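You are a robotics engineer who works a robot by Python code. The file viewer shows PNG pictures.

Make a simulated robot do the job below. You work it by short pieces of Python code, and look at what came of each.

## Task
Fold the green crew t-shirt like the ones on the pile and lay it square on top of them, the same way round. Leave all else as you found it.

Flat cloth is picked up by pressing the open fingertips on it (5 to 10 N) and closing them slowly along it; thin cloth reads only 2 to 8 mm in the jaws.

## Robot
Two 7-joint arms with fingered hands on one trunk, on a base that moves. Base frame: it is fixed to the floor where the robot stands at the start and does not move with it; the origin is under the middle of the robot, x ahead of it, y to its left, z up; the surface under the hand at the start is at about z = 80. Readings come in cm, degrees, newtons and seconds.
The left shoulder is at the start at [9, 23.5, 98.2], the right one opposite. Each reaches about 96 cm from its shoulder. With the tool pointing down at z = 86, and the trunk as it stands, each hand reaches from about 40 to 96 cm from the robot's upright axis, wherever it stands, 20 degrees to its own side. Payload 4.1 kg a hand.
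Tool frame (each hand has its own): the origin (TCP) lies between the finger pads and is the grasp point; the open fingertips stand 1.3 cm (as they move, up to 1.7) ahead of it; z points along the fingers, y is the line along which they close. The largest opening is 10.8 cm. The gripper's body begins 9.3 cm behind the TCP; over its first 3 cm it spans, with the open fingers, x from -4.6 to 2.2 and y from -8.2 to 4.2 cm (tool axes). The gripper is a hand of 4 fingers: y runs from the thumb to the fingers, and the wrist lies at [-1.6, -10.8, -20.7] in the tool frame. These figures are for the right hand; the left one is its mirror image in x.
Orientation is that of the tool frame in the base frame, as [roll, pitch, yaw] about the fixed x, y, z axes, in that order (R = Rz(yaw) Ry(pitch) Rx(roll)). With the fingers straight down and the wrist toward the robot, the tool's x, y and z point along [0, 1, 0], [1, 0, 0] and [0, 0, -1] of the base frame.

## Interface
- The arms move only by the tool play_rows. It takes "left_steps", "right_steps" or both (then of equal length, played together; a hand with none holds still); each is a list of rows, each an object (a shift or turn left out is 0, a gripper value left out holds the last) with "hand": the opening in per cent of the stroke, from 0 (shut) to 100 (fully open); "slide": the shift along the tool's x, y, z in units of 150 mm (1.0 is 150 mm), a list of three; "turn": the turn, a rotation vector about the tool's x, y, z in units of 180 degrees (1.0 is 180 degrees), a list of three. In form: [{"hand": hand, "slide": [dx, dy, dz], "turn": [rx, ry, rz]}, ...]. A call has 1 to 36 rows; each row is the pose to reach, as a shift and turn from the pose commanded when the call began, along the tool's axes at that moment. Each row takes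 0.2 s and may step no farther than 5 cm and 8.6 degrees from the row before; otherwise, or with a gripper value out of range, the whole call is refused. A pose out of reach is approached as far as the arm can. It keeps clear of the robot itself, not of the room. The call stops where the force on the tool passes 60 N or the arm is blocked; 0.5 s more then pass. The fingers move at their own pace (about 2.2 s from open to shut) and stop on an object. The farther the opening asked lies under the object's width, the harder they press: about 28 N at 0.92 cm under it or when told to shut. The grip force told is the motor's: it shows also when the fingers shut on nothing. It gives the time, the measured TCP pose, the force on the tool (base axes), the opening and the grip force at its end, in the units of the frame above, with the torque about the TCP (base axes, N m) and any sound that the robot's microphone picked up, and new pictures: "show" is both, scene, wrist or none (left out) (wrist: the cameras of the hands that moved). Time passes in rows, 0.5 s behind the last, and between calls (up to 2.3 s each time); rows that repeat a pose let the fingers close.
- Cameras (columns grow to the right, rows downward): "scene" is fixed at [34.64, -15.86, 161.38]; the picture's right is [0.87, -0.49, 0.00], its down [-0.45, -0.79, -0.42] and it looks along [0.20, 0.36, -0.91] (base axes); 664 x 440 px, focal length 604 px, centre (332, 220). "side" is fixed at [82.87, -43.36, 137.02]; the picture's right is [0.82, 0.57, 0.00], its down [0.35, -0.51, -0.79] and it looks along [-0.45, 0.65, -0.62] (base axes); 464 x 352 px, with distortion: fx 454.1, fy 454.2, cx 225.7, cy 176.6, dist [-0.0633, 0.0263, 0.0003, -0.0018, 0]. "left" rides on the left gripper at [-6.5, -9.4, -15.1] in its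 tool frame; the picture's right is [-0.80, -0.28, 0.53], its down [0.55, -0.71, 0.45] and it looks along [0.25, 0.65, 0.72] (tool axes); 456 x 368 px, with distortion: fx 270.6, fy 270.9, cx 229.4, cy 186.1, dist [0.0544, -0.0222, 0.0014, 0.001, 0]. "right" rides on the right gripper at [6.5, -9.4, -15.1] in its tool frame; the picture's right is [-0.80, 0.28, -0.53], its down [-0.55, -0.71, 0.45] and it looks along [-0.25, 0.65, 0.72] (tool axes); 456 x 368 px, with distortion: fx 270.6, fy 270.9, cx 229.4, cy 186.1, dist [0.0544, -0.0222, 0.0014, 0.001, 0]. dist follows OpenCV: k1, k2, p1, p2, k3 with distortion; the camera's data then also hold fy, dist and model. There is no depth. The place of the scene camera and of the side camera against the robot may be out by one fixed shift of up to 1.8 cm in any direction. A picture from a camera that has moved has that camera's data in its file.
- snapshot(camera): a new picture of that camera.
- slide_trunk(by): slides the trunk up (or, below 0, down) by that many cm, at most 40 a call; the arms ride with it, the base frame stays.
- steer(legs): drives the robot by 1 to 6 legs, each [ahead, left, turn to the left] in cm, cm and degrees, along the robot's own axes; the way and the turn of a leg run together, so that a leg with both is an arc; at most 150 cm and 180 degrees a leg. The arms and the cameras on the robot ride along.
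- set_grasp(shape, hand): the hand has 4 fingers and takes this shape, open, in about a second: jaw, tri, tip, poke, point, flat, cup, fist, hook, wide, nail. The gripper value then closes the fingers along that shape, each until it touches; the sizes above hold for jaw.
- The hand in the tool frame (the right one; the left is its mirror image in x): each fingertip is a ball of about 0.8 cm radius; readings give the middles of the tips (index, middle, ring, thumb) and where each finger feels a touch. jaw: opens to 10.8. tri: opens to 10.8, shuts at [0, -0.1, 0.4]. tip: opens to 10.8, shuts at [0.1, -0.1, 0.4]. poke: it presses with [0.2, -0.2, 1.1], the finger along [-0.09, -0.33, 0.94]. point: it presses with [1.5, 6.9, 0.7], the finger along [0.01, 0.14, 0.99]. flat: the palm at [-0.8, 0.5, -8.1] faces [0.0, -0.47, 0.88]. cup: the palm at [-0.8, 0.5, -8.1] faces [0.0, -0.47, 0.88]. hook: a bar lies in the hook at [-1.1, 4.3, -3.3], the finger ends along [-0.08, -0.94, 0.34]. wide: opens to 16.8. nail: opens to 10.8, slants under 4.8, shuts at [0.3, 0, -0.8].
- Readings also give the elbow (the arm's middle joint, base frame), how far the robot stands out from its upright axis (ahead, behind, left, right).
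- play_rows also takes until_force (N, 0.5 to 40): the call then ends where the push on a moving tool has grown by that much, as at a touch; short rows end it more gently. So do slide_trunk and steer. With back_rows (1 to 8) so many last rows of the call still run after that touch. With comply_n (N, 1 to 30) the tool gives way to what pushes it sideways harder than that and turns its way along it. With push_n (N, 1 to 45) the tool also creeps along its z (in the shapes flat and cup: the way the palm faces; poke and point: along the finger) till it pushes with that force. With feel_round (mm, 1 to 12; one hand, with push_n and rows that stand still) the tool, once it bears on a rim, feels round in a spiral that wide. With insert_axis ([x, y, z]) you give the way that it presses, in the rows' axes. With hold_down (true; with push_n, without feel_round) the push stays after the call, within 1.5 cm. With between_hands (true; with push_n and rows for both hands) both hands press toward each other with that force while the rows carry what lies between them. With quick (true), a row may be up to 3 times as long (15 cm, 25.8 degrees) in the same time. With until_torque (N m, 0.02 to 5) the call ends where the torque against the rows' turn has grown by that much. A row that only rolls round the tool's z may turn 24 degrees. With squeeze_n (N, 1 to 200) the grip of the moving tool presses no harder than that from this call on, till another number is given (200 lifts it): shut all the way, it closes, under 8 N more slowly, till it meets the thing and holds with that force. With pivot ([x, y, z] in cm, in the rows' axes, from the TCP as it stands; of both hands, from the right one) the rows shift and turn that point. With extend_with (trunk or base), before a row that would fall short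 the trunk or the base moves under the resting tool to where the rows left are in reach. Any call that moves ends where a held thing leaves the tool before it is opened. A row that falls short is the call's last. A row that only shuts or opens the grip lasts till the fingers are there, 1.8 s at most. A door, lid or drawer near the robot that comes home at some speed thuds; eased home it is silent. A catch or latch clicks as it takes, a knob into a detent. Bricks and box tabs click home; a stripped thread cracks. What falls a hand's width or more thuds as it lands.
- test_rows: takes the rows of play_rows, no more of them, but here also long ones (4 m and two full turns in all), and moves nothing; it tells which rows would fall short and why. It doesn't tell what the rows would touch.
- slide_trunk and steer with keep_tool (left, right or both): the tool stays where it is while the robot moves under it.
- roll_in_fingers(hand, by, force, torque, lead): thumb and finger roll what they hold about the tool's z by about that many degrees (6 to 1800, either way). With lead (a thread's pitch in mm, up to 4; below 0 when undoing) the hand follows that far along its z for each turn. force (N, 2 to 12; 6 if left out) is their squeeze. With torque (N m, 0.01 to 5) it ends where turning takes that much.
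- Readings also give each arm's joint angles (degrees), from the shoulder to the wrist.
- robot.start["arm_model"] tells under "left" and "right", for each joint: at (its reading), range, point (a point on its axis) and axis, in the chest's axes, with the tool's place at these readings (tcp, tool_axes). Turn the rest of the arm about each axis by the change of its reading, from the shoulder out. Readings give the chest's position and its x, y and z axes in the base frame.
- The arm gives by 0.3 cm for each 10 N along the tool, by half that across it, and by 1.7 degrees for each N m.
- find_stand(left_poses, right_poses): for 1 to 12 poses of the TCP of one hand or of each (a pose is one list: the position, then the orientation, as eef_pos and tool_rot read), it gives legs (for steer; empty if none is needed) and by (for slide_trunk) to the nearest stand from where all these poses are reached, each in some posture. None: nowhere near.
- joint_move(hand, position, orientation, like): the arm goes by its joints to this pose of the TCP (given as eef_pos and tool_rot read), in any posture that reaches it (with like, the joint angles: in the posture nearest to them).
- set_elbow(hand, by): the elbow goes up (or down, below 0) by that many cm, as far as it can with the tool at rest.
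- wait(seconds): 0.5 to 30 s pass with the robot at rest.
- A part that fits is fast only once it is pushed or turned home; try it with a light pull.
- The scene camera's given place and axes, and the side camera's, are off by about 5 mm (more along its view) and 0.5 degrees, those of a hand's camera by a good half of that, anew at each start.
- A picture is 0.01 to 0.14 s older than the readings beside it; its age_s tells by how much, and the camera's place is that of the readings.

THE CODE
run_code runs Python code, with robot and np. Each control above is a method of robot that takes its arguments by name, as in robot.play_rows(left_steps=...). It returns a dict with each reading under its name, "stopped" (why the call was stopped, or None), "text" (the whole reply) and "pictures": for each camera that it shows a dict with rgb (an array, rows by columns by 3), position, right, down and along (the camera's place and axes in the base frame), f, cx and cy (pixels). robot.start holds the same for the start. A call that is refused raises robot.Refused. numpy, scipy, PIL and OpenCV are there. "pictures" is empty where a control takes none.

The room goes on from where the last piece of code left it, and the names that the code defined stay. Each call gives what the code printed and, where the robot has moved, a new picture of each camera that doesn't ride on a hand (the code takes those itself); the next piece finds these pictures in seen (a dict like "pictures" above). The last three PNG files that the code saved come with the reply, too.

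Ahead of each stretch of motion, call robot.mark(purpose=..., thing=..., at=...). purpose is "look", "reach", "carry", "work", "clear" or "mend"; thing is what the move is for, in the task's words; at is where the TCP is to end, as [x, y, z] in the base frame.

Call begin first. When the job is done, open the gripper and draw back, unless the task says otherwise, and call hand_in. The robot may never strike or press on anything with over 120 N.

Request:
begin()

```text
The code runs in /workdir/runs/start0.
clock: 0.0
left_eef_pos: [57.32, 26.74, 96.13]
left_tool_rot: [-179.9, -0.1, 90.0]
left_contact_force: [0.2, -0.6, 0.5]
left_ft_torque: [-0.01, -0.01, 0.04]
left_width: 10.76
left_finger_force: 0.1
left_shape: jaw
left_fingertips: [[-0.85, 6.17, 0.35], [0.99, 6.18, 0.42], [2.85, 6.33, -0.06], [0.69, -6.08, 0.17]]
left_joint angles: [69.4, 75.4, -36.3, 130.9, 76.1, -95.0, 67.7]
left_elbow: [30.47, 55.2, 102.37]
right_eef_pos: [62.64, -20.5, 91.32]
right_tool_rot: [-179.9, 0.1, 89.9]
right_contact_force: [-0.3, 0.5, -0.4]
right_ft_torque: [-0.01, -0.02, 0.04]
right_width: 10.77
right_finger_force: 0.1
right_shape: jaw
right_fingertips: [[0.92, 6.1, 0.44], [-0.95, 6.21, 0.41], [-2.72, 6.2, -0.04], [-0.78, -6.16, 0.23]]
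right_joint angles: [74.5, 63.0, -41.1, 103.1, -112.2, 92.3, -129.9]
right_elbow: [36.95, -49.88, 101.08]
trunk travel left (down, up): [-47.5, 46.5]
robot x, y, heading: [-0.38, -0.25, -0.1]
stands out: [70.9, 28.9, 62.5, 57.9]
chest position: [0.38, 0.0, 96.73]
chest axes: [[1.0, 0.0, -0.004], [0.0, 1.0, -0.0002], [0.004, 0.0002, 1.0]]
at 0 s; pictures: scene, side
```

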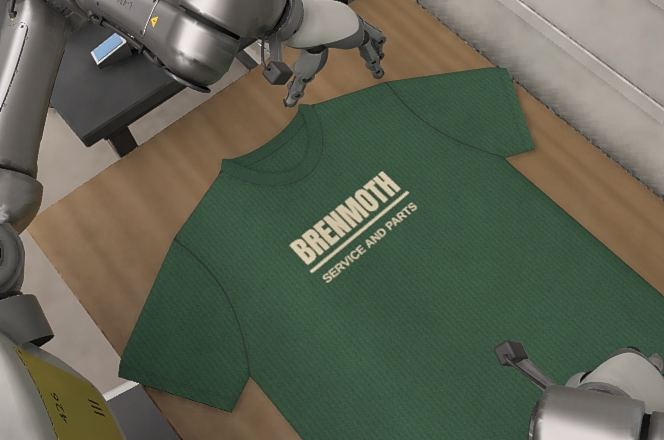

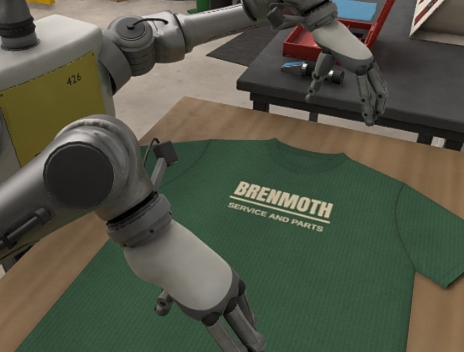

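```python
from PIL import Image
import cv2, json
print(robot.start.keys())
for k,v in robot.start['pictures'].items():
    print(k,{a:b for a,b in v.items() if a!='rgb'})
def snap(c):
    r=robot.snapshot(camera=c)
    return r['pictures'][c]
def save(p,name,s=2):
    im=Image.fromarray(p['rgb'] if isinstance(p,dict) else p)
    im=im.resize((int(im.width*s),int(im.height*s)),Image.LANCZOS); im.save(name)
L0=snap('left');R0=snap('right');S0=snap('scene');D0=snap('side')
save(L0,'l.png');save(R0,'r.png');save(S0,'s.png')
for p in (L0,R0): print({a:b for a,b in p.items() if a!='rgb'})
print(robot.start['arm_model'])
```

```text
dict_keys(['stopped', 'text', 'clock', 'left_eef_pos', 'left_tool_rot', 'left_contact_force', 'left_ft_torque', 'left_width', 'left_finger_force', 'left_shape', 'left_fingertips', 'left_joint angles', 'left_elbow', 'right_eef_pos', 'right_tool_rot', 'right_contact_force', 'right_ft_torque', 'right_width', 'right_finger_force', 'right_shape', 'right_fingertips', 'right_joint angles', 'right_elbow', 'trunk travel left (down, up)', 'robot x, y, heading', 'stands out', 'chest position', 'chest axes', 'pictures', 'arm_model'])
scene {'position': array([ 34.64, -15.86, 161.38]), 'right': array([ 0.8705, -0.4922,  0.    ]), 'down': array([-0.4477, -0.7918, -0.4154]), 'along': array([ 0.2045,  0.3616, -0.9096]), 'f': 604.4, 'cx': 332.0, 'cy': 220.0, 'age_s': 0.101}
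right {'position': array([ 53.42, -13.97, 106.38]), 'right': array([ 0.284, -0.797,  0.533]), 'down': array([-0.7055, -0.5502, -0.4468]), 'along': array([ 0.6493, -0.2492, -0.7185]), 'f': 270.6, 'cx': 229.4, 'cy': 186.1, 'fy': 270.9, 'dist': array([ 0.0544, -0.0222,  0.0014,  0.001 ,  0.    ]), 'model': 'radial', 'age_s': 0.035}
left {'position': array([ 48.17,  20.24, 111.06]), 'right': array([-0.2839, -0.7983, -0.5313]), 'down': array([-0.7059,  0.549 , -0.4475]), 'along': array([ 0.6489,  0.248 , -0.7193]), 'f': 270.6, 'cx': 229.4, 'cy': 186.1, 'fy': 270.9, 'dist': array([ 0.0544, -0.0222,  0.0014,  0.001 ,  0.    ]), 'model': 'radial', 'age_s': 0.018}
side {'position': array([ 82.87, -43.36, 137.02]), 'right': array([0.8225, 0.5687, 0.    ]), 'down': array([ 0.3507, -0.5072, -0.7872]), 'along': array([-0.4477,  0.6475, -0.6166]), 'f': 454.1, 'cx': 225.7, 'cy': 176.6, 'fy': 454.2, 'dist': array([-0.0633,  0.0263,  0.0003, -0.0018,  0.    ]), 'model': 'radial', 'age_s': 0.11}
{'position': array([ 48.17,  20.24, 111.06]), 'right': array([-0.2839, -0.7983, -0.5313]), 'down': array([-0.7059,  0.549 , -0.4475]), 'along': array([ 0.6489,  0.248 , -0.7193]), 'f': 270.6, 'cx': 229.4, 'cy': 186.1, 'fy': 270.9, 'dist': array([ 0.0544, -0.0222,  0.0014,  0.001 ,  0.    ]), 'model': 'radial', 'age_s': 0.018}
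{'position': array([ 53.42, -13.97, 106.38]), 'right': array([ 0.284, -0.797,  0.533]), 'down': array([-0.7055, -0.5502, -0.4468]), 'along': array([ 0.6493, -0.2492, -0.7185]), 'f': 270.6, 'cx': 229.4, 'cy': 186.1, 'fy': 270.9, 'dist': array([ 0.0544, -0.0222,  0.0014,  0.001 ,  0.    ]), 'model': 'radial', 'age_s': 0.035}
{'left': {'at': [69.42, 75.43, -36.33, 130.9, 76.1, -95.05, 67.71], 'range': [[-66.0, 170.0], [-23.0, 147.0], [-147.0, 147.0], [2.0, 144.0], [-164.0, 164.0], [-115.0, 115.0], [-172.0, 172.0]], 'point': [[6.61, 16.54, 0.06], [8.64, 23.49, 1.42], [14.3, 33.44, 2.3], [29.87, 55.2, 5.81], [35.2, 46.56, 10.11], [45.53, 28.34, 20.49], [48.87, 28.34, 16.12]], 'axis': [[0.0012, -0.9553, -0.2957], [0.3479, -0.2769, 0.8957], [-0.4924, -0.867, -0.0767], [0.4366, -0.1698, -0.8835], [-0.2466, 0.9218, -0.2991], [-0.735, -0.3791, -0.5622], [-0.6075, -0.0002, 0.7943]], 'slides': [False, False, False, False, False, False, False], 'tcp': [56.5, 26.73, -0.13], 'tool_axes': [[0.0, 1.0, 0.0003], [1.0, 0.0, 0.0071], [0.0071, 0.0003, -1.0]]}, 'right': {'at': [74.54, 63.03, -41.1, 103.08, -112.25, 92.29, -129.92], 'range': [[-66.0, 170.0], [-23.0, 147.0], [-147.0, 147.0], [2.0, 144.0], [-164.0, 164.0], [-115.0, 115.0], [-172.0, 172.0]], 'point': [[6.61, -16.59, 0.05], [8.7, -23.48, 1.58], [16.41, -31.98, 2.01], [36.46, -49.88, 4.4], [44.11, -43.62, 9.28], [51.02, -22.23, 15.71], [54.36, -22.23, 11.34]], 'axis': [[-0.0012, -0.9554, 0.2953], [-0.2628, -0.2846, -0.9219], [0.6713, -0.7403, 0.0372], [-0.3495, -0.2719, 0.8966], [0.4847, 0.7665, 0.4214], [-0.6098, 0.6415, -0.4654], [0.6071, 0.0006, -0.7946]], 'slides': [False, False, False, False, False, False, False], 'tcp': [61.98, -20.6, -4.92], 'tool_axes': [[-0.0006, 1.0, 0.0003], [1.0, 0.0006, 0.0067], [0.0067, 0.0003, -1.0]]}}
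at 0 s; pictures: l.png, r.png, s.png
```

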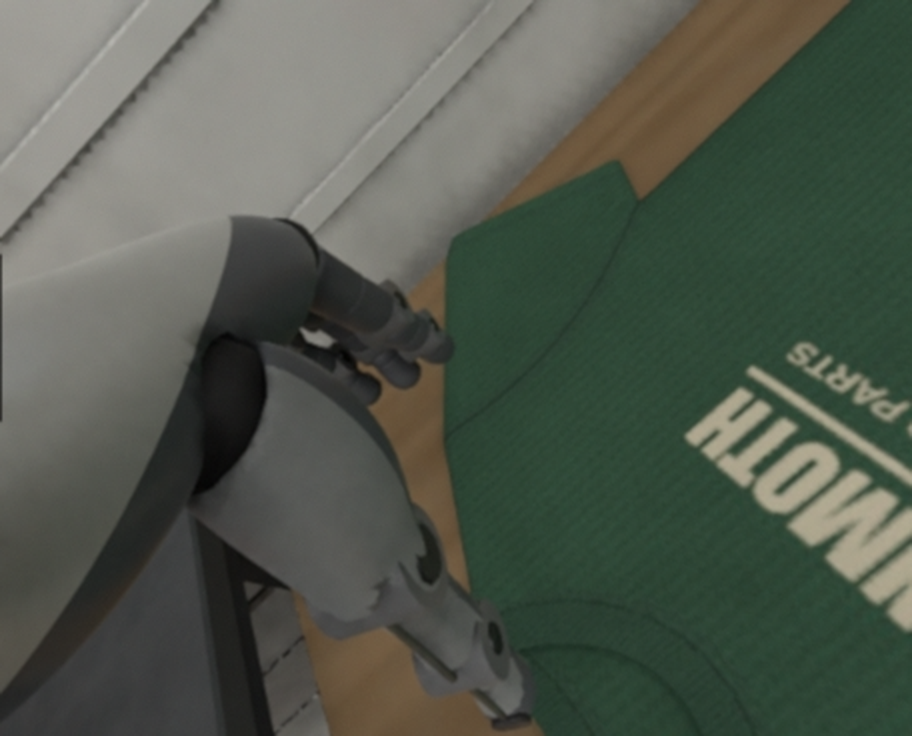

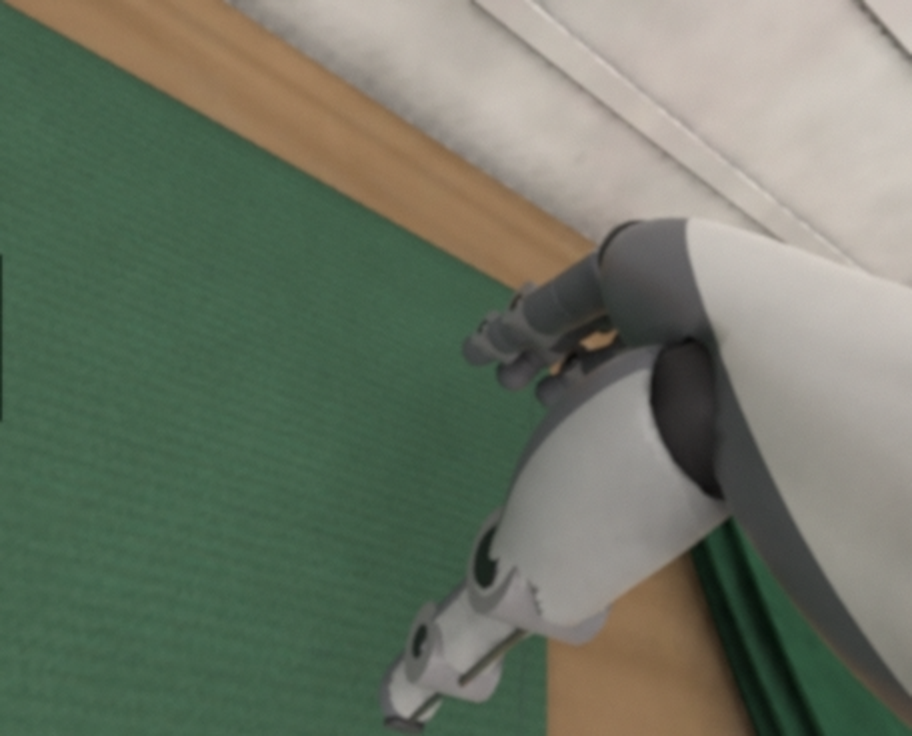

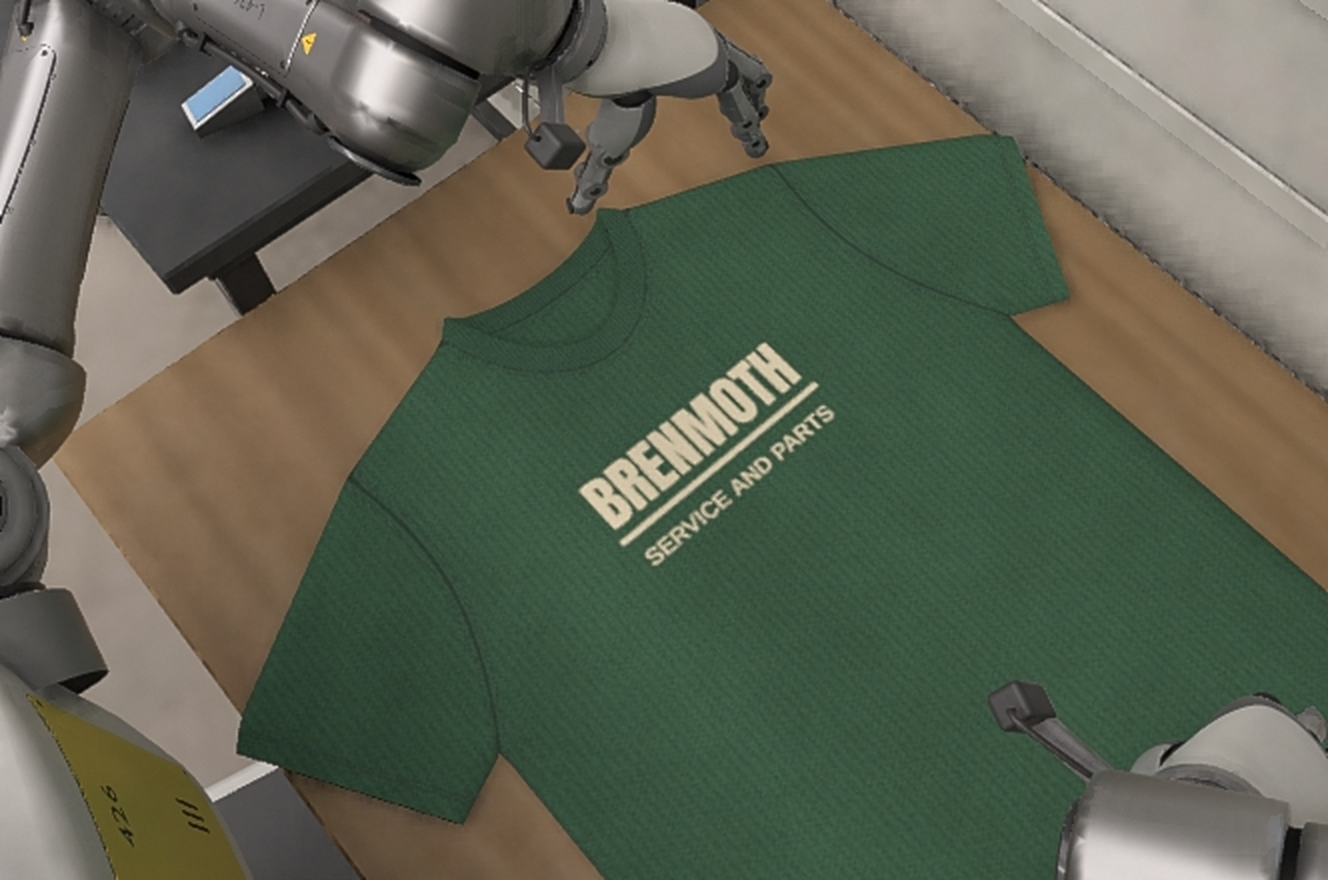

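```python
def proj(p,P):
    P=np.asarray(P,float); d=P-p['position']
    z=d@p['along']; x=(d@p['right'])/z; y=(d@p['down'])/z
    r2=x*x+y*y
    if 'dist' in p and p['dist'] is not None:
        k1,k2,p1,p2,k3=p['dist']
        rad=1+k1*r2+k2*r2**2+k3*r2**3
        x,y=x*rad+2*p1*x*y+p2*(r2+2*x*x), y*rad+p1*(r2+2*y*y)+2*p2*x*y
    u=p['f']*x+p['cx']; v=p.get('fy',p['f'])*y+p['cy']
    bad=(z<=0)|(r2>2.0)
    return np.where(bad,-1e4,u),np.where(bad,-1e4,v)
def ray(p,u,v):
    K=np.array([[p['f'],0,p['cx']],[0,p.get('fy',p['f']),p['cy']],[0,0,1.]])
    d=p.get('dist',None)
    n=cv2.undistortPoints(np.array([[[u,v]]],float),K,np.array(d,float) if d is not None else None)[0,0]
    return p['right']*n[0]+p['down']*n[1]+p['along']
def hit(p,u,v,z=80):
    r=ray(p,u,v); return p['position']+r*(z-p['position'][2])/r[2]
from PIL import ImageDraw
def ortho(p,z=80,xr=(15,110),yr=(-90,55),s=8,grid=True):
    xs=xr[1]-np.arange(int((xr[1]-xr[0])*s))/s; ys=yr[1]-np.arange(int((yr[1]-yr[0])*s))/s
    X,Y=np.meshgrid(xs,ys,indexing='ij')
    u,v=proj(p,np.stack([X,Y,np.full_like(X,z)],-1))
    im=cv2.remap(p['rgb'],u.astype('f4'),v.astype('f4'),cv2.INTER_CUBIC)
    if not grid: return im
    im=Image.fromarray(im); d=ImageDraw.Draw(im,'RGBA')
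    for x in range(int(np.ceil(xr[0]/10))*10,int(xr[1])+1,10):
        r=(xr[1]-x)*s; d.line([(0,r),(im.width,r)],fill=(255,255,255,70)); d.text((2,r),str(x),fill=(255,255,0,255))
    for y in range(int(np.ceil(yr[0]/10))*10,int(yr[1])+1,10):
        c=(yr[1]-y)*s; d.line([(c,0),(c,im.height)],fill=(255,255,255,70)); d.text((c+2,2),str(y),fill=(255,255,0,255))
    return np.array(im)
for p,n in((S0,'os'),(D0,'od'),(R0,'or')): save(ortho(p),n+'.png',1)
```

```text
at 0 s; pictures: os.png, od.png, or.png
```

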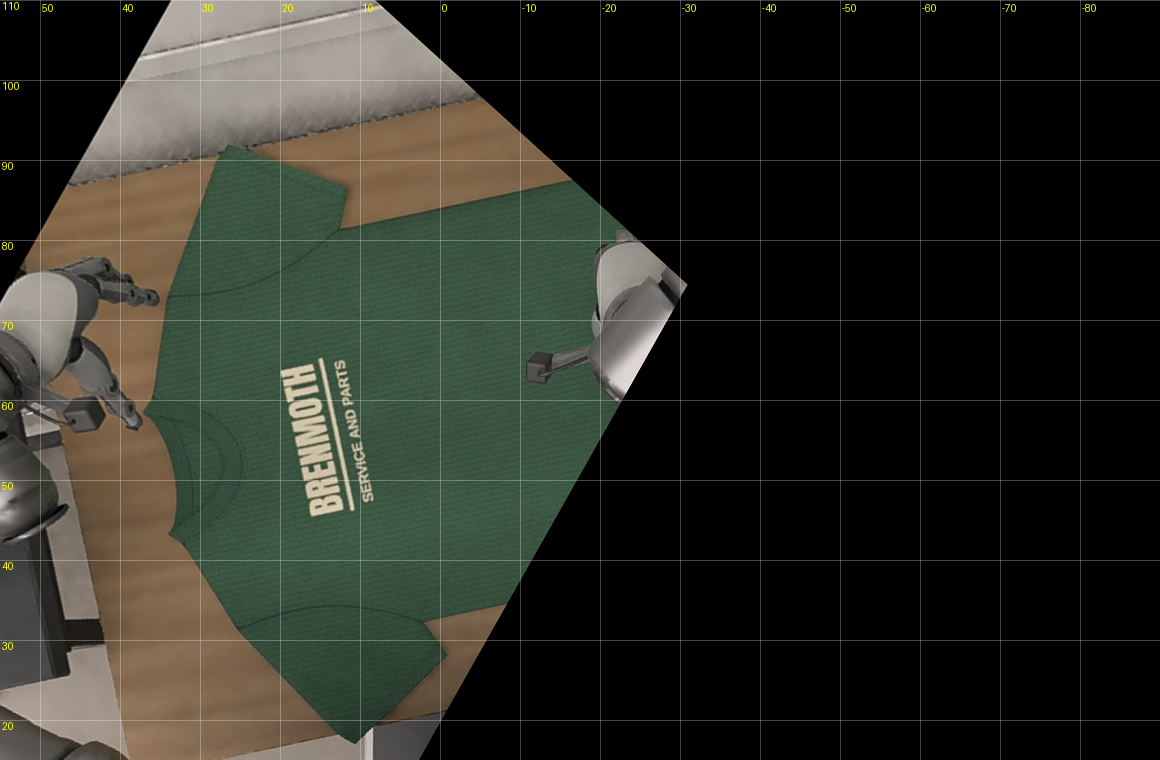

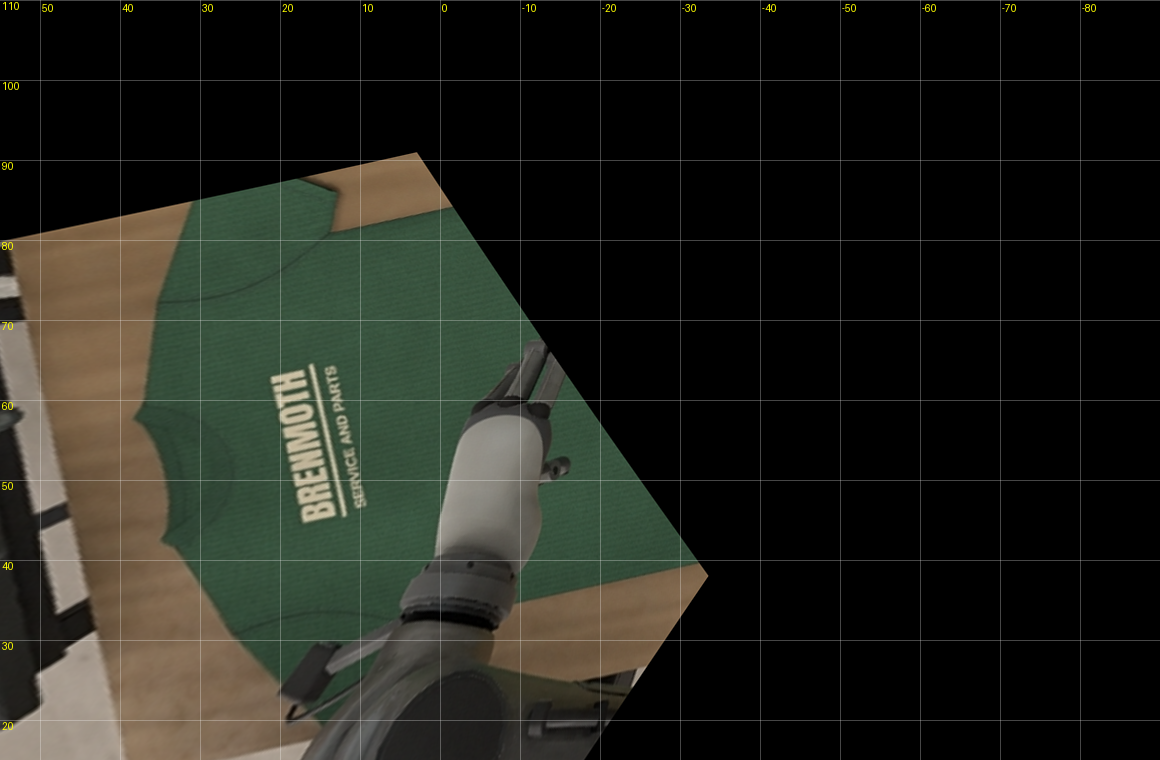

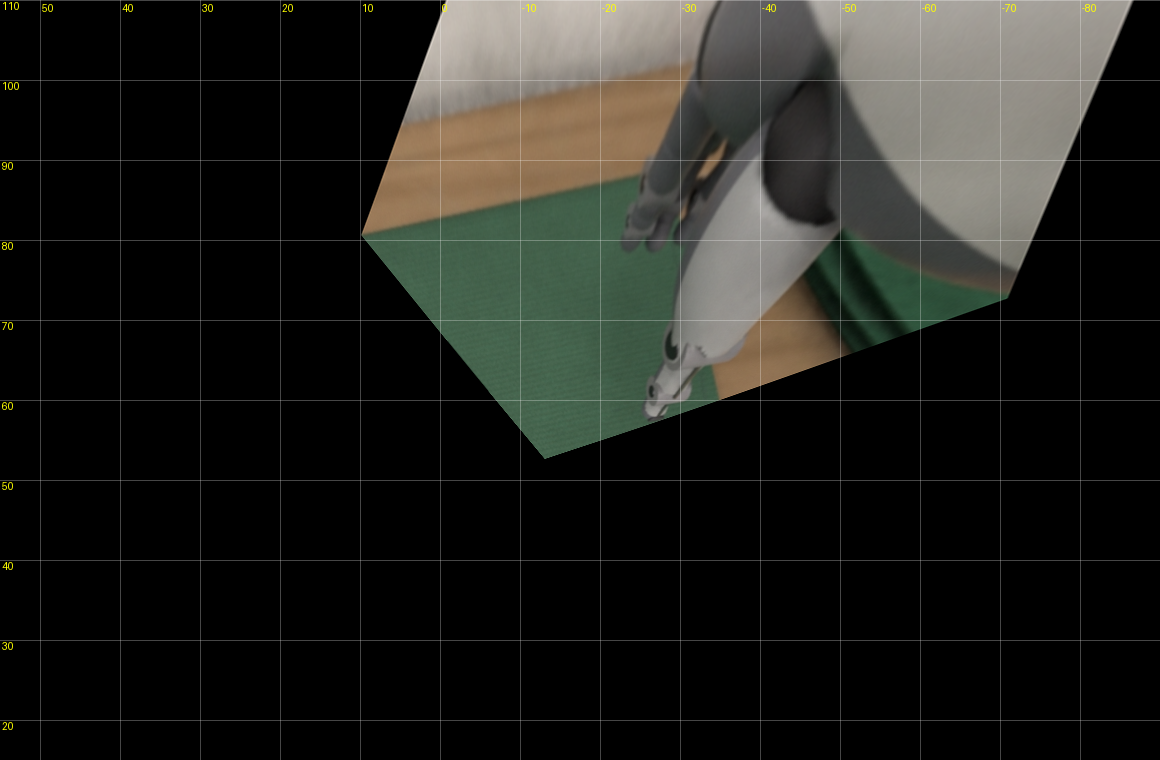

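```python
from scipy.spatial.transform import Rotation as Ro, Slerp
def Rof(rpy): return Ro.from_euler('xyz',rpy,degrees=True)
R_DOWN=Ro.from_matrix(np.array([[0,1,0],[1,0,0],[0,0,-1.]]).T)
def Rz(a): return Ro.from_euler('z',a,degrees=True)
def ori(yaw=0,tilt=0,side=0):
    # yaw about base z; tilt>0: fingers point forward (away from wrist); side>0: fingers point to the left
    return Rz(yaw)*Ro.from_euler('x',side,degrees=True)*Ro.from_euler('y',-tilt,degrees=True)*R_DOWN
last=robot.start
cmd={h:(np.array(last[h+'_eef_pos']),Rof(last[h+'_tool_rot'])) for h in('left','right')}
def sync(r,hands=('left','right')):
    for h in hands: cmd[h]=(np.array(r[h+'_eef_pos']),Rof(r[h+'_tool_rot']))
def rows_of(h,poses):
    p0,R0_=cmd[h]; out=[]
    for q in poses:
        p,R=q[0],q[1]
        d={'slide':[float(v) for v in R0_.inv().apply(np.asarray(p,float)-p0)/15.],'turn':[float(v) for v in (R0_.inv()*R).as_rotvec()/np.pi]}
        if len(q)>2 and q[2] is not None: d['hand']=float(q[2])
        out.append(d)
    return out
def line(a,b,n=None,step=4.0,astep=7.0,g=None,ease=True):
    pa,Ra=np.asarray(a[0],float),a[1]; pb,Rb=np.asarray(b[0],float),b[1]
    if n is None: n=int(max(1,np.ceil(max(np.linalg.norm(pb-pa)/step,np.degrees((Ra.inv()*Rb).magnitude())/astep))))
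    sl=Slerp([0,1],Ro.concatenate([Ra,Rb]))
    return [(pa+(pb-pa)*t,sl(t),g) for t in np.arange(1,n+1)/n]
def brief(r):
    print('t',r.get('clock'),'stopped:',r['stopped'])
    for h in('left','right'):
        if h+'_eef_pos' in r: print(h,r[h+'_eef_pos'],r[h+'_tool_rot'],'F',r[h+'_contact_force'],'w',r[h+'_width'],'g',r[h+'_finger_force'],'J',r[h+'_joint angles'],'elb',r[h+'_elbow'])
def play(left=None,right=None,quiet=False,**kw):
    global last
    a={}
    if left: a['left_steps']=rows_of('left',left)
    if right: a['right_steps']=rows_of('right',right)
    r=robot.play_rows(**a,**kw); last=r
    for h,ps in(('left',left),('right',right)):
        if ps:
            if r['stopped'] or kw.get('push_n') or kw.get('until_force') or np.linalg.norm(np.array(r[h+'_eef_pos'])-ps[-1][0])>0.8: sync(r,(h,))
            else: cmd[h]=(np.asarray(ps[-1][0],float),ps[-1][1])
    if not quiet: brief(r)
    return r
def test(left=None,right=None):
    a={}
    if left: a['left_steps']=rows_of('left',left)
    if right: a['right_steps']=rows_of('right',right)
    r=robot.test_rows(**a); return r['text']
tg=(np.array([62,-58,113.]),ori(-30))
path=line(cmd['right'],tg)
print(test(right=path))
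```

```text
every row is in reach
right fingertips at the last pose, as now bent (base frame): [[67.8, -60.4, 112.7], [66.9, -62.1, 112.7], [66.0, -63.6, 113.1], [56.4, -55.7, 112.9]]
at 0 s; pictures: scene, side
```

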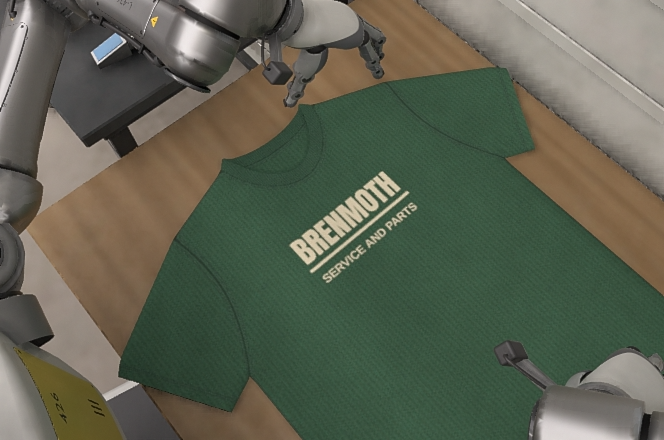

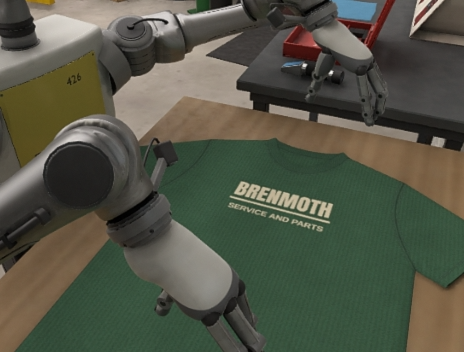

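```python
tg=(np.array([62,-50,112.]),ori(-40))
path=line(cmd['right'],tg)
robot.mark(purpose='look',thing='pile of folded t-shirts',at=[62,-50,112])
r=play(right=path)
R1=snap('right'); save(R1,'r.png'); save(ortho(R1,z=80,xr=(30,120),yr=(-110,0),s=9),'or.png',1)
```

```text
t 3.2 stopped: None
left [57.26, 26.68, 96.14] [-179.9, -0.1, 90.0] F [-0.3, 0.5, -1.1] w 10.76 g 0.1 J [69.5, 75.4, -36.3, 130.8, 76.2, -95.1, 67.7] elb [30.47, 55.2, 102.37]
right [62.06, -50.17, 111.89] [179.9, -0.2, 50.2] F [-0.3, 0.6, -0.4] w 10.77 g 0.0 J [93.7, 81.0, -44.1, 70.5, -116.6, 107.8, -140.6] elb [27.88, -54.05, 112.16]
at 3 s; pictures: scene, side, r.png, or.png
```

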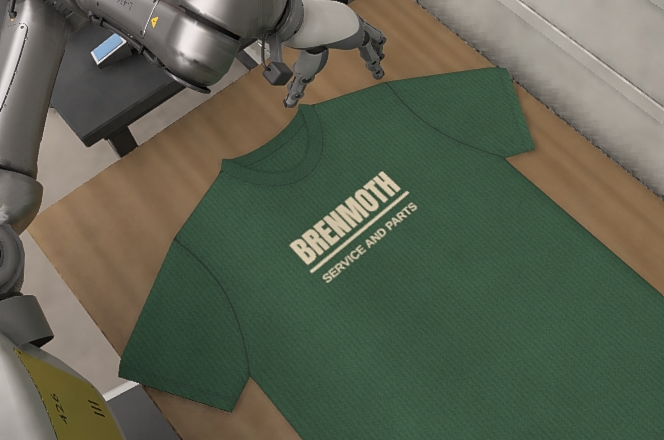

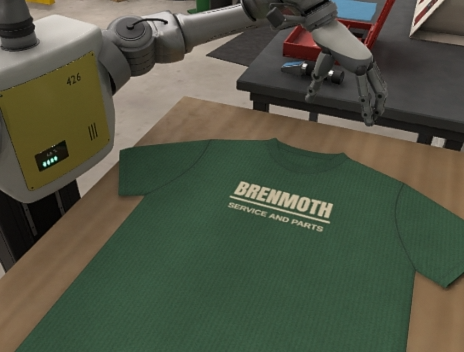

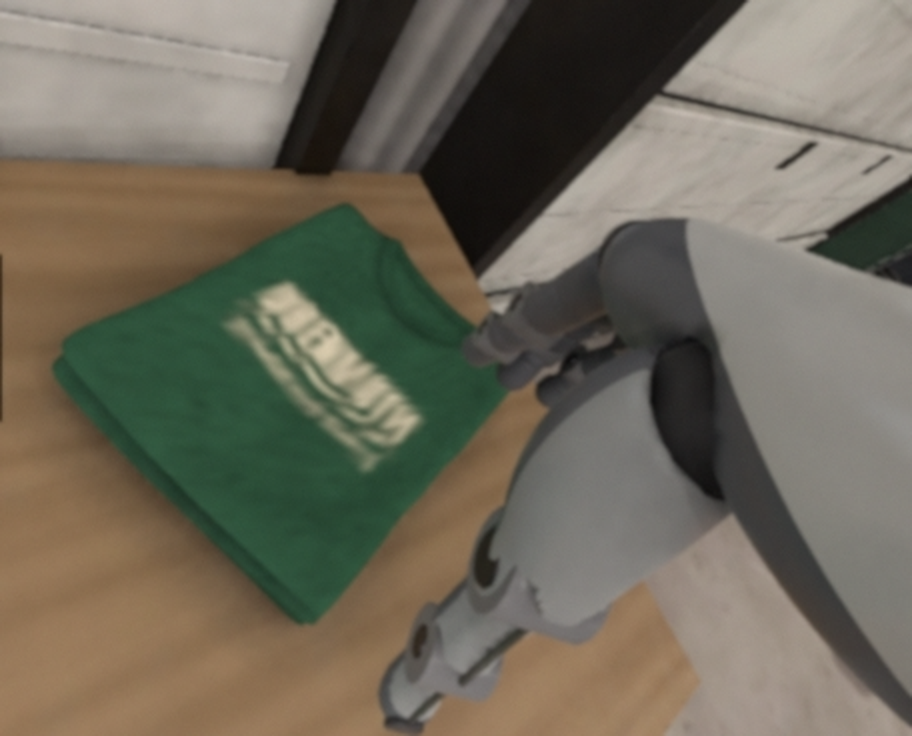

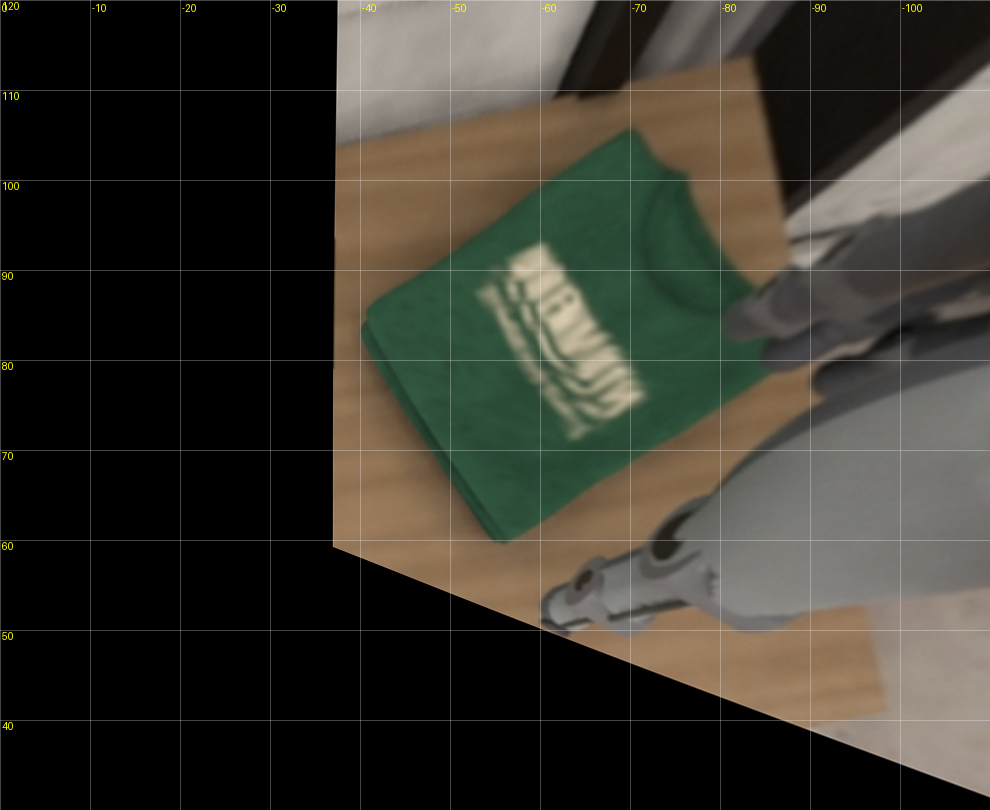

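```python
R1s=[snap('right') for i in range(4)]
R1=dict(R1s[-1]); R1['rgb']=np.mean([p['rgb'] for p in R1s],0).astype('u1')
save(R1['rgb'][80:330,10:280],'r.png',4)
S1=snap('scene'); D1=snap('side')
save(D1,'d.png',3)
save(R0['rgb'][240:368,300:456],'r0.png',5)
print({a:b for a,b in R1.items() if a!='rgb'})
```

```text
{'position': array([ 58.93, -39.15, 127.03]), 'right': array([-0.2968, -0.795 ,  0.5292]), 'down': array([-0.8911,  0.0314, -0.4526]), 'along': array([ 0.3432, -0.6058, -0.7177]), 'f': 270.6, 'cx': 229.4, 'cy': 186.1, 'fy': 270.9, 'dist': array([ 0.0544, -0.0222,  0.0014,  0.001 ,  0.    ]), 'model': 'radial', 'age_s': 0.035}
at 3 s; pictures: r.png, d.png, r0.png
```

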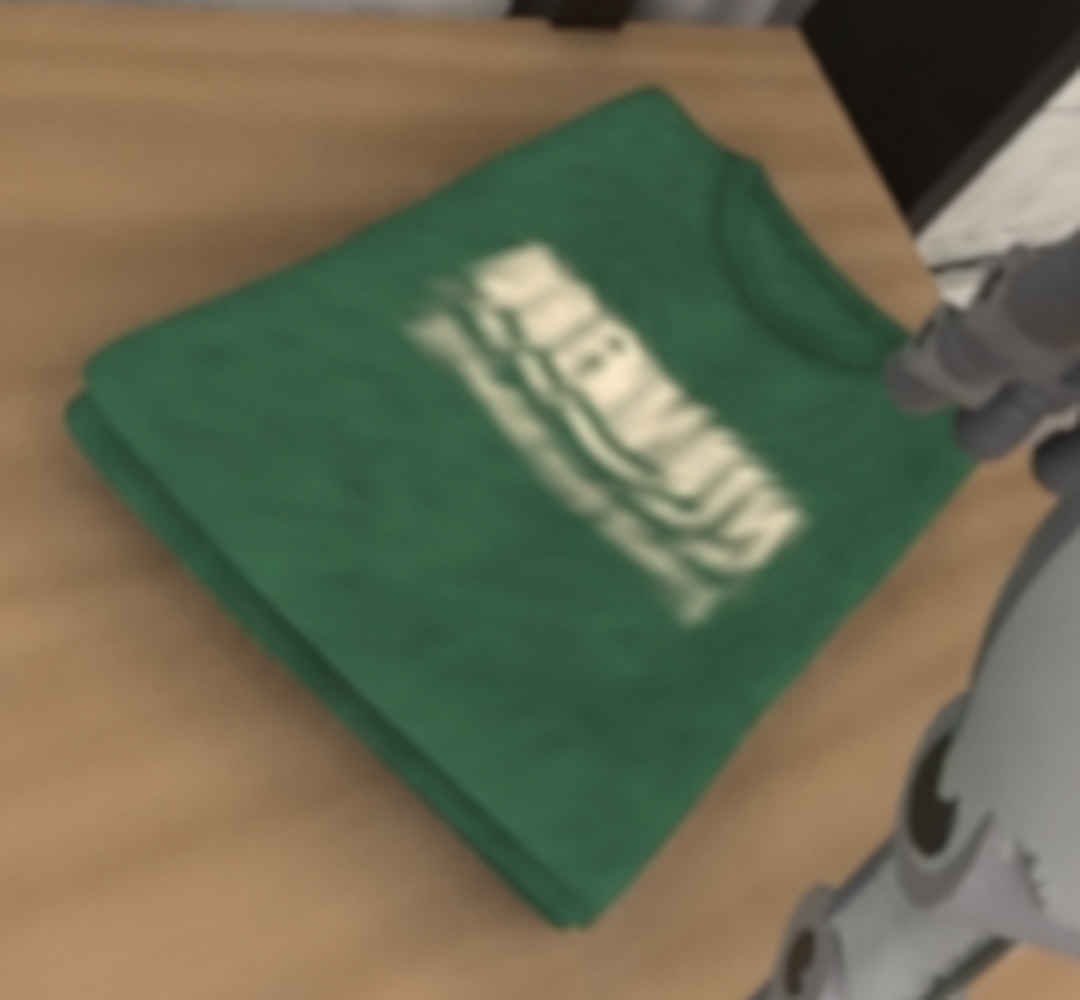

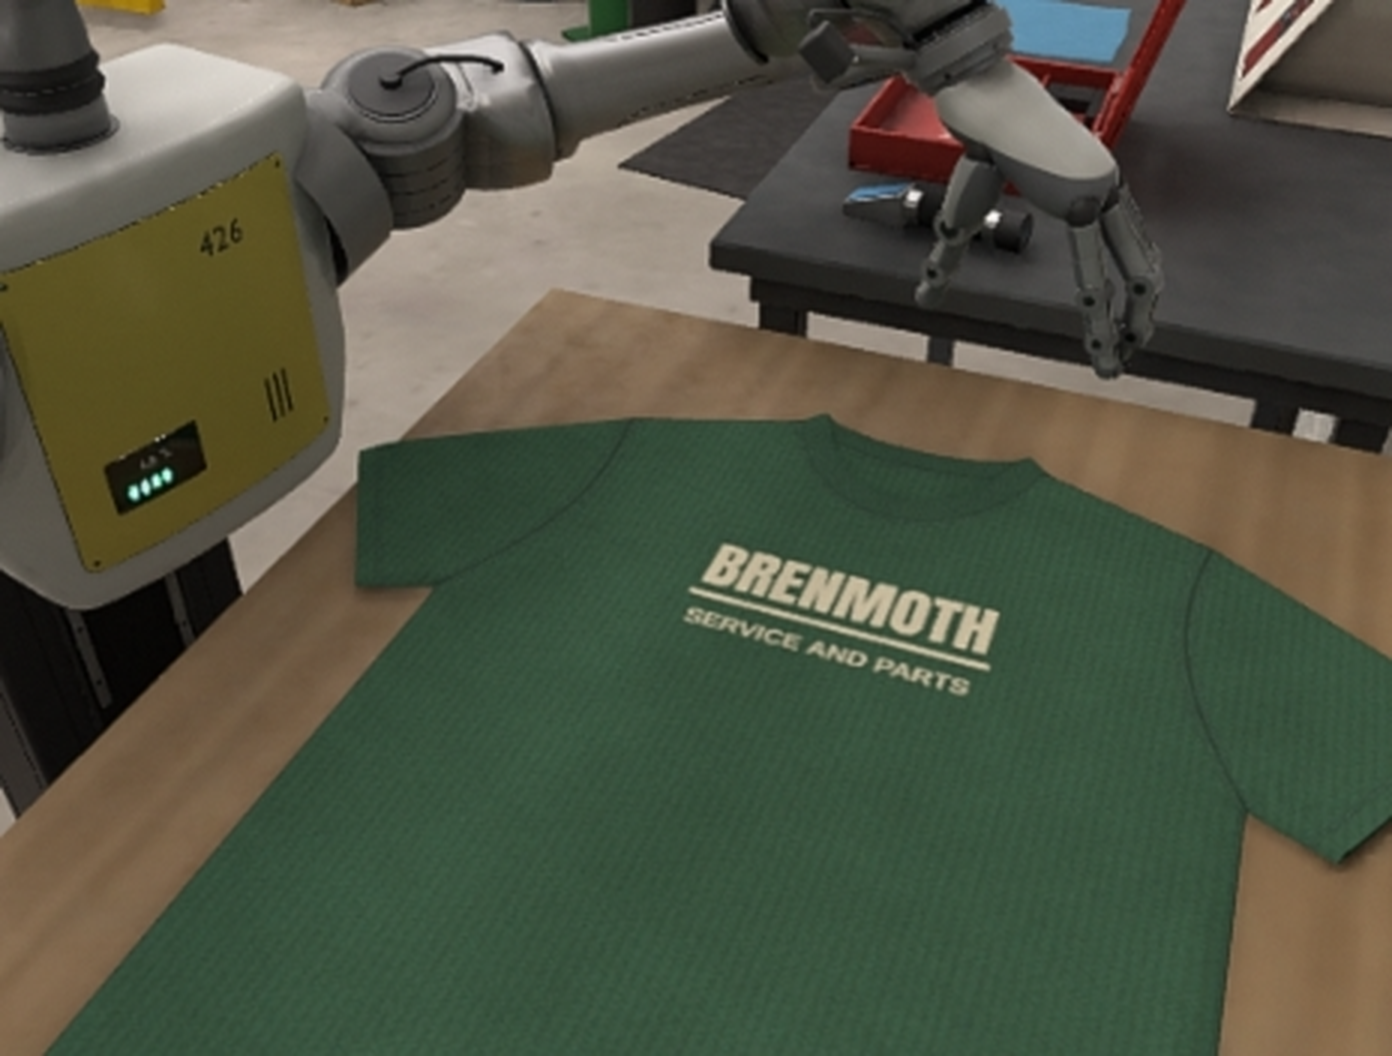

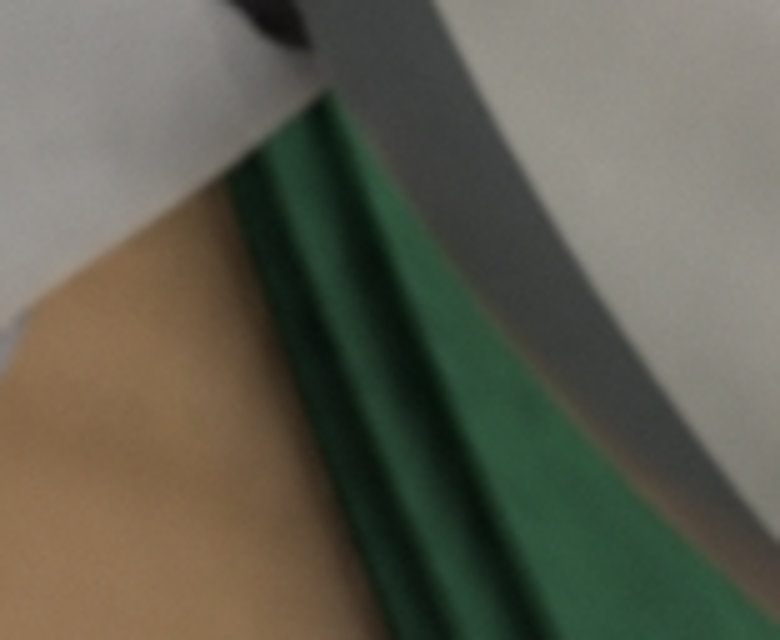

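```python
np.set_printoptions(precision=1,suppress=True,linewidth=160)
def tri(*obs):
    A=np.zeros((3,3));b=np.zeros(3)
    for p,u,v in obs:
        d=ray(p,u,v);d/=np.linalg.norm(d);M=np.eye(3)-np.outer(d,d);A+=M;b+=M@p['position']
    return np.linalg.solve(A,b)
def onplane(p,uv,q,a,b):
    n=np.cross(ray(q,*a),ray(q,*b)); d=ray(p,*uv)
    return p['position']+d*((q['position']-p['position'])@n)/(d@n)
for uv in((32.5,176),(155,310)): print('top fold',onplane(R1,uv,R0,(367,259),(412,368)))
for uv in((27,186),(150,312)): print('lower fold',onplane(R1,uv,R0,(352,270),(391,368)))
for uv in((345.6,276),(378,368)): print('bottom',hit(R0,*uv,80.3))
# shirt landmarks
print('far armpit',tri((S1,505,157.5),(D1,415.5,268.5)),tri((S1,505,157.5),(L0,319.5,101)),tri((L0,319.5,101),(D1,415.5,268.5)))
print('far shoulder',tri((S1,387,82),(D1,404,183)),tri((S1,387,82),(L0,222.5,219.5)))
print('bar end',tri((S1,408.5,192),(D1,329.7,222.3)),tri((S1,408.5,192),(L0,374.5,185.5)))
print('near armpit',tri((S1,250,376),(D1,145,195)))
for z in (83,84,85):
    print(z,[hit(R1,10+a/4,80+b/4,z)[:2] for a,b in((88,368),(590,925),(655,85),(985,450),(757,160))])
save(ortho(R1,z=84,xr=(50,115),yr=(-95,-30),s=14),'or.png',1)
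save(ortho(L0,z=80,xr=(40,100),yr=(-20,55),s=12),'ol.png',1)
```

```text
top fold [ 82.1 -40.7  84.6]
top fold [ 59.8 -54.   85.1]
lower fold [ 81.8 -40.1  82.1]
lower fold [ 59.8 -54.   82.6]
bottom [ 75.4 -45.2  80.3]
bottom [ 65.7 -51.   80.3]
far armpit [80.8 12.1 81.7] [81.6 12.5 79.1] [80.5 13.  80.4]
far shoulder [72.6 33.  81.6] [75.1 36.3 75.4]
bar end [65.  14.5 81.4] [64.8 14.8 79.5]
near armpit [32.4  2.1 80.7]
83 [array([ 83.6, -40.7]), array([ 59.6, -55. ]), array([102.7, -68.3]), array([ 78. , -83.7]), array([ 98.1, -73.8])]
84 [array([ 83.1, -40.7]), array([ 59.6, -54.7]), array([101.7, -67.6]), array([ 77.6, -82.7]), array([ 97.2, -73.1])]
85 [array([ 82.5, -40.7]), array([ 59.5, -54.3]), array([100.8, -66.9]), array([ 77.1, -81.7]), array([ 96.3, -72.3])]
at 3 s; pictures: or.png, ol.png
```

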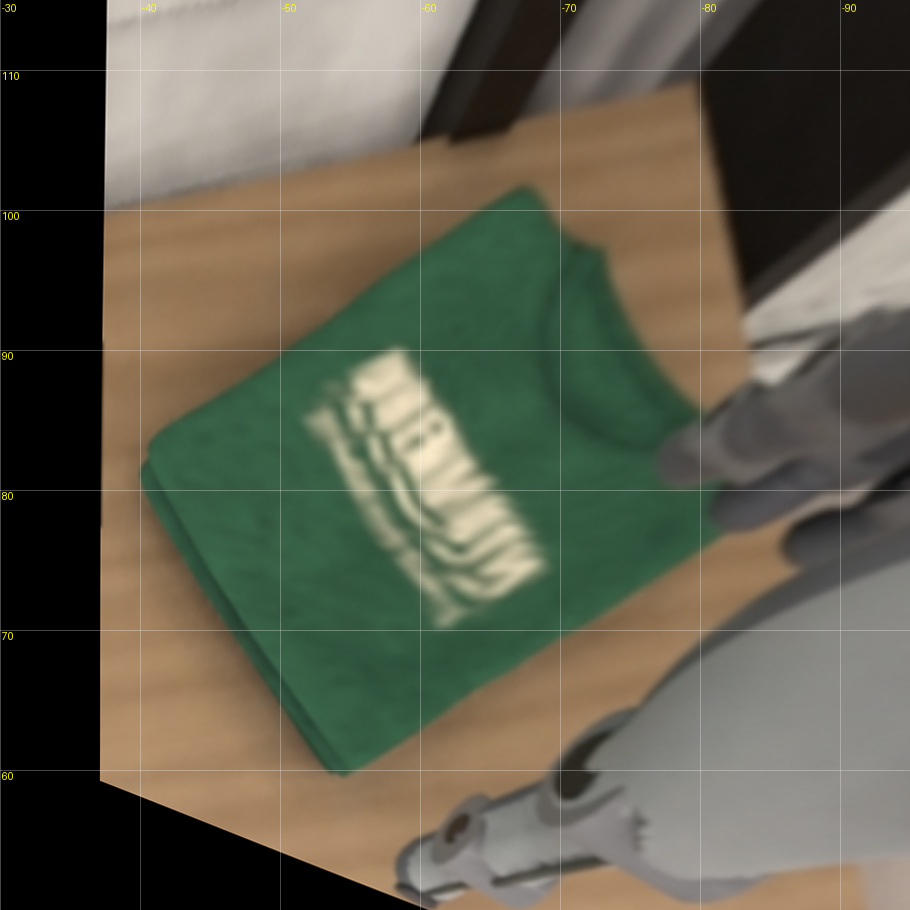

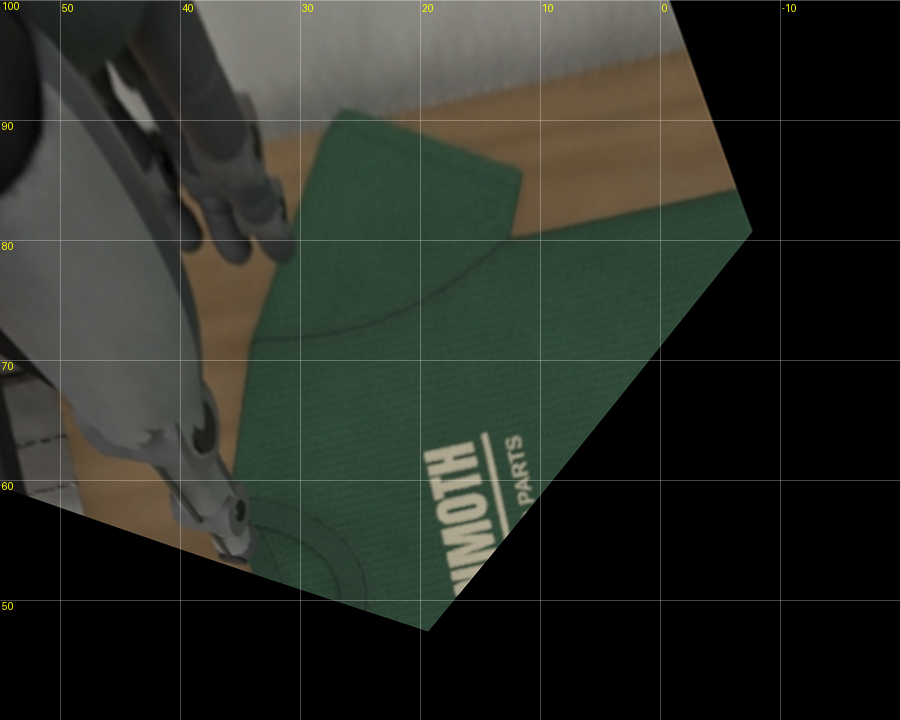

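```python
import time
def tips(r,h): return np.array(r[h+'_eef_pos'])+Rof(r[h+'_tool_rot']).apply(np.array(r[h+'_fingertips']))
T=tips(last,'left'); print(T)
def overlay(p,P,box,s=8):
    x0,y0,x1,y1=box
    im=Image.fromarray(p['rgb'][y0:y1,x0:x1]).resize(((x1-x0)*s,(y1-y0)*s),Image.LANCZOS); d=ImageDraw.Draw(im)
    u,v=proj(p,P)
    for a,b,q in zip(u,v,P):
        rr=0.8*p['f']/((q-p['position'])@p['along'])*s
        a=(a-x0+.5)*s;b=(b-y0+.5)*s; d.ellipse([a-rr,b-rr,a+rr,b+rr],outline=(255,0,0))
    return im
overlay(S1,T,(270,20,400,120)).save('a.png'); overlay(D1,T,(290,60,400,140)).save('b.png'); overlay(L0,T,(150,140,290,368),4).save('c.png')
```

```text
[[63.4 25.8 95.8]
 [63.4 27.7 95.7]
 [63.6 29.5 96.2]
 [51.2 27.4 96. ]]
at 3 s; pictures: a.png, b.png, c.png
```

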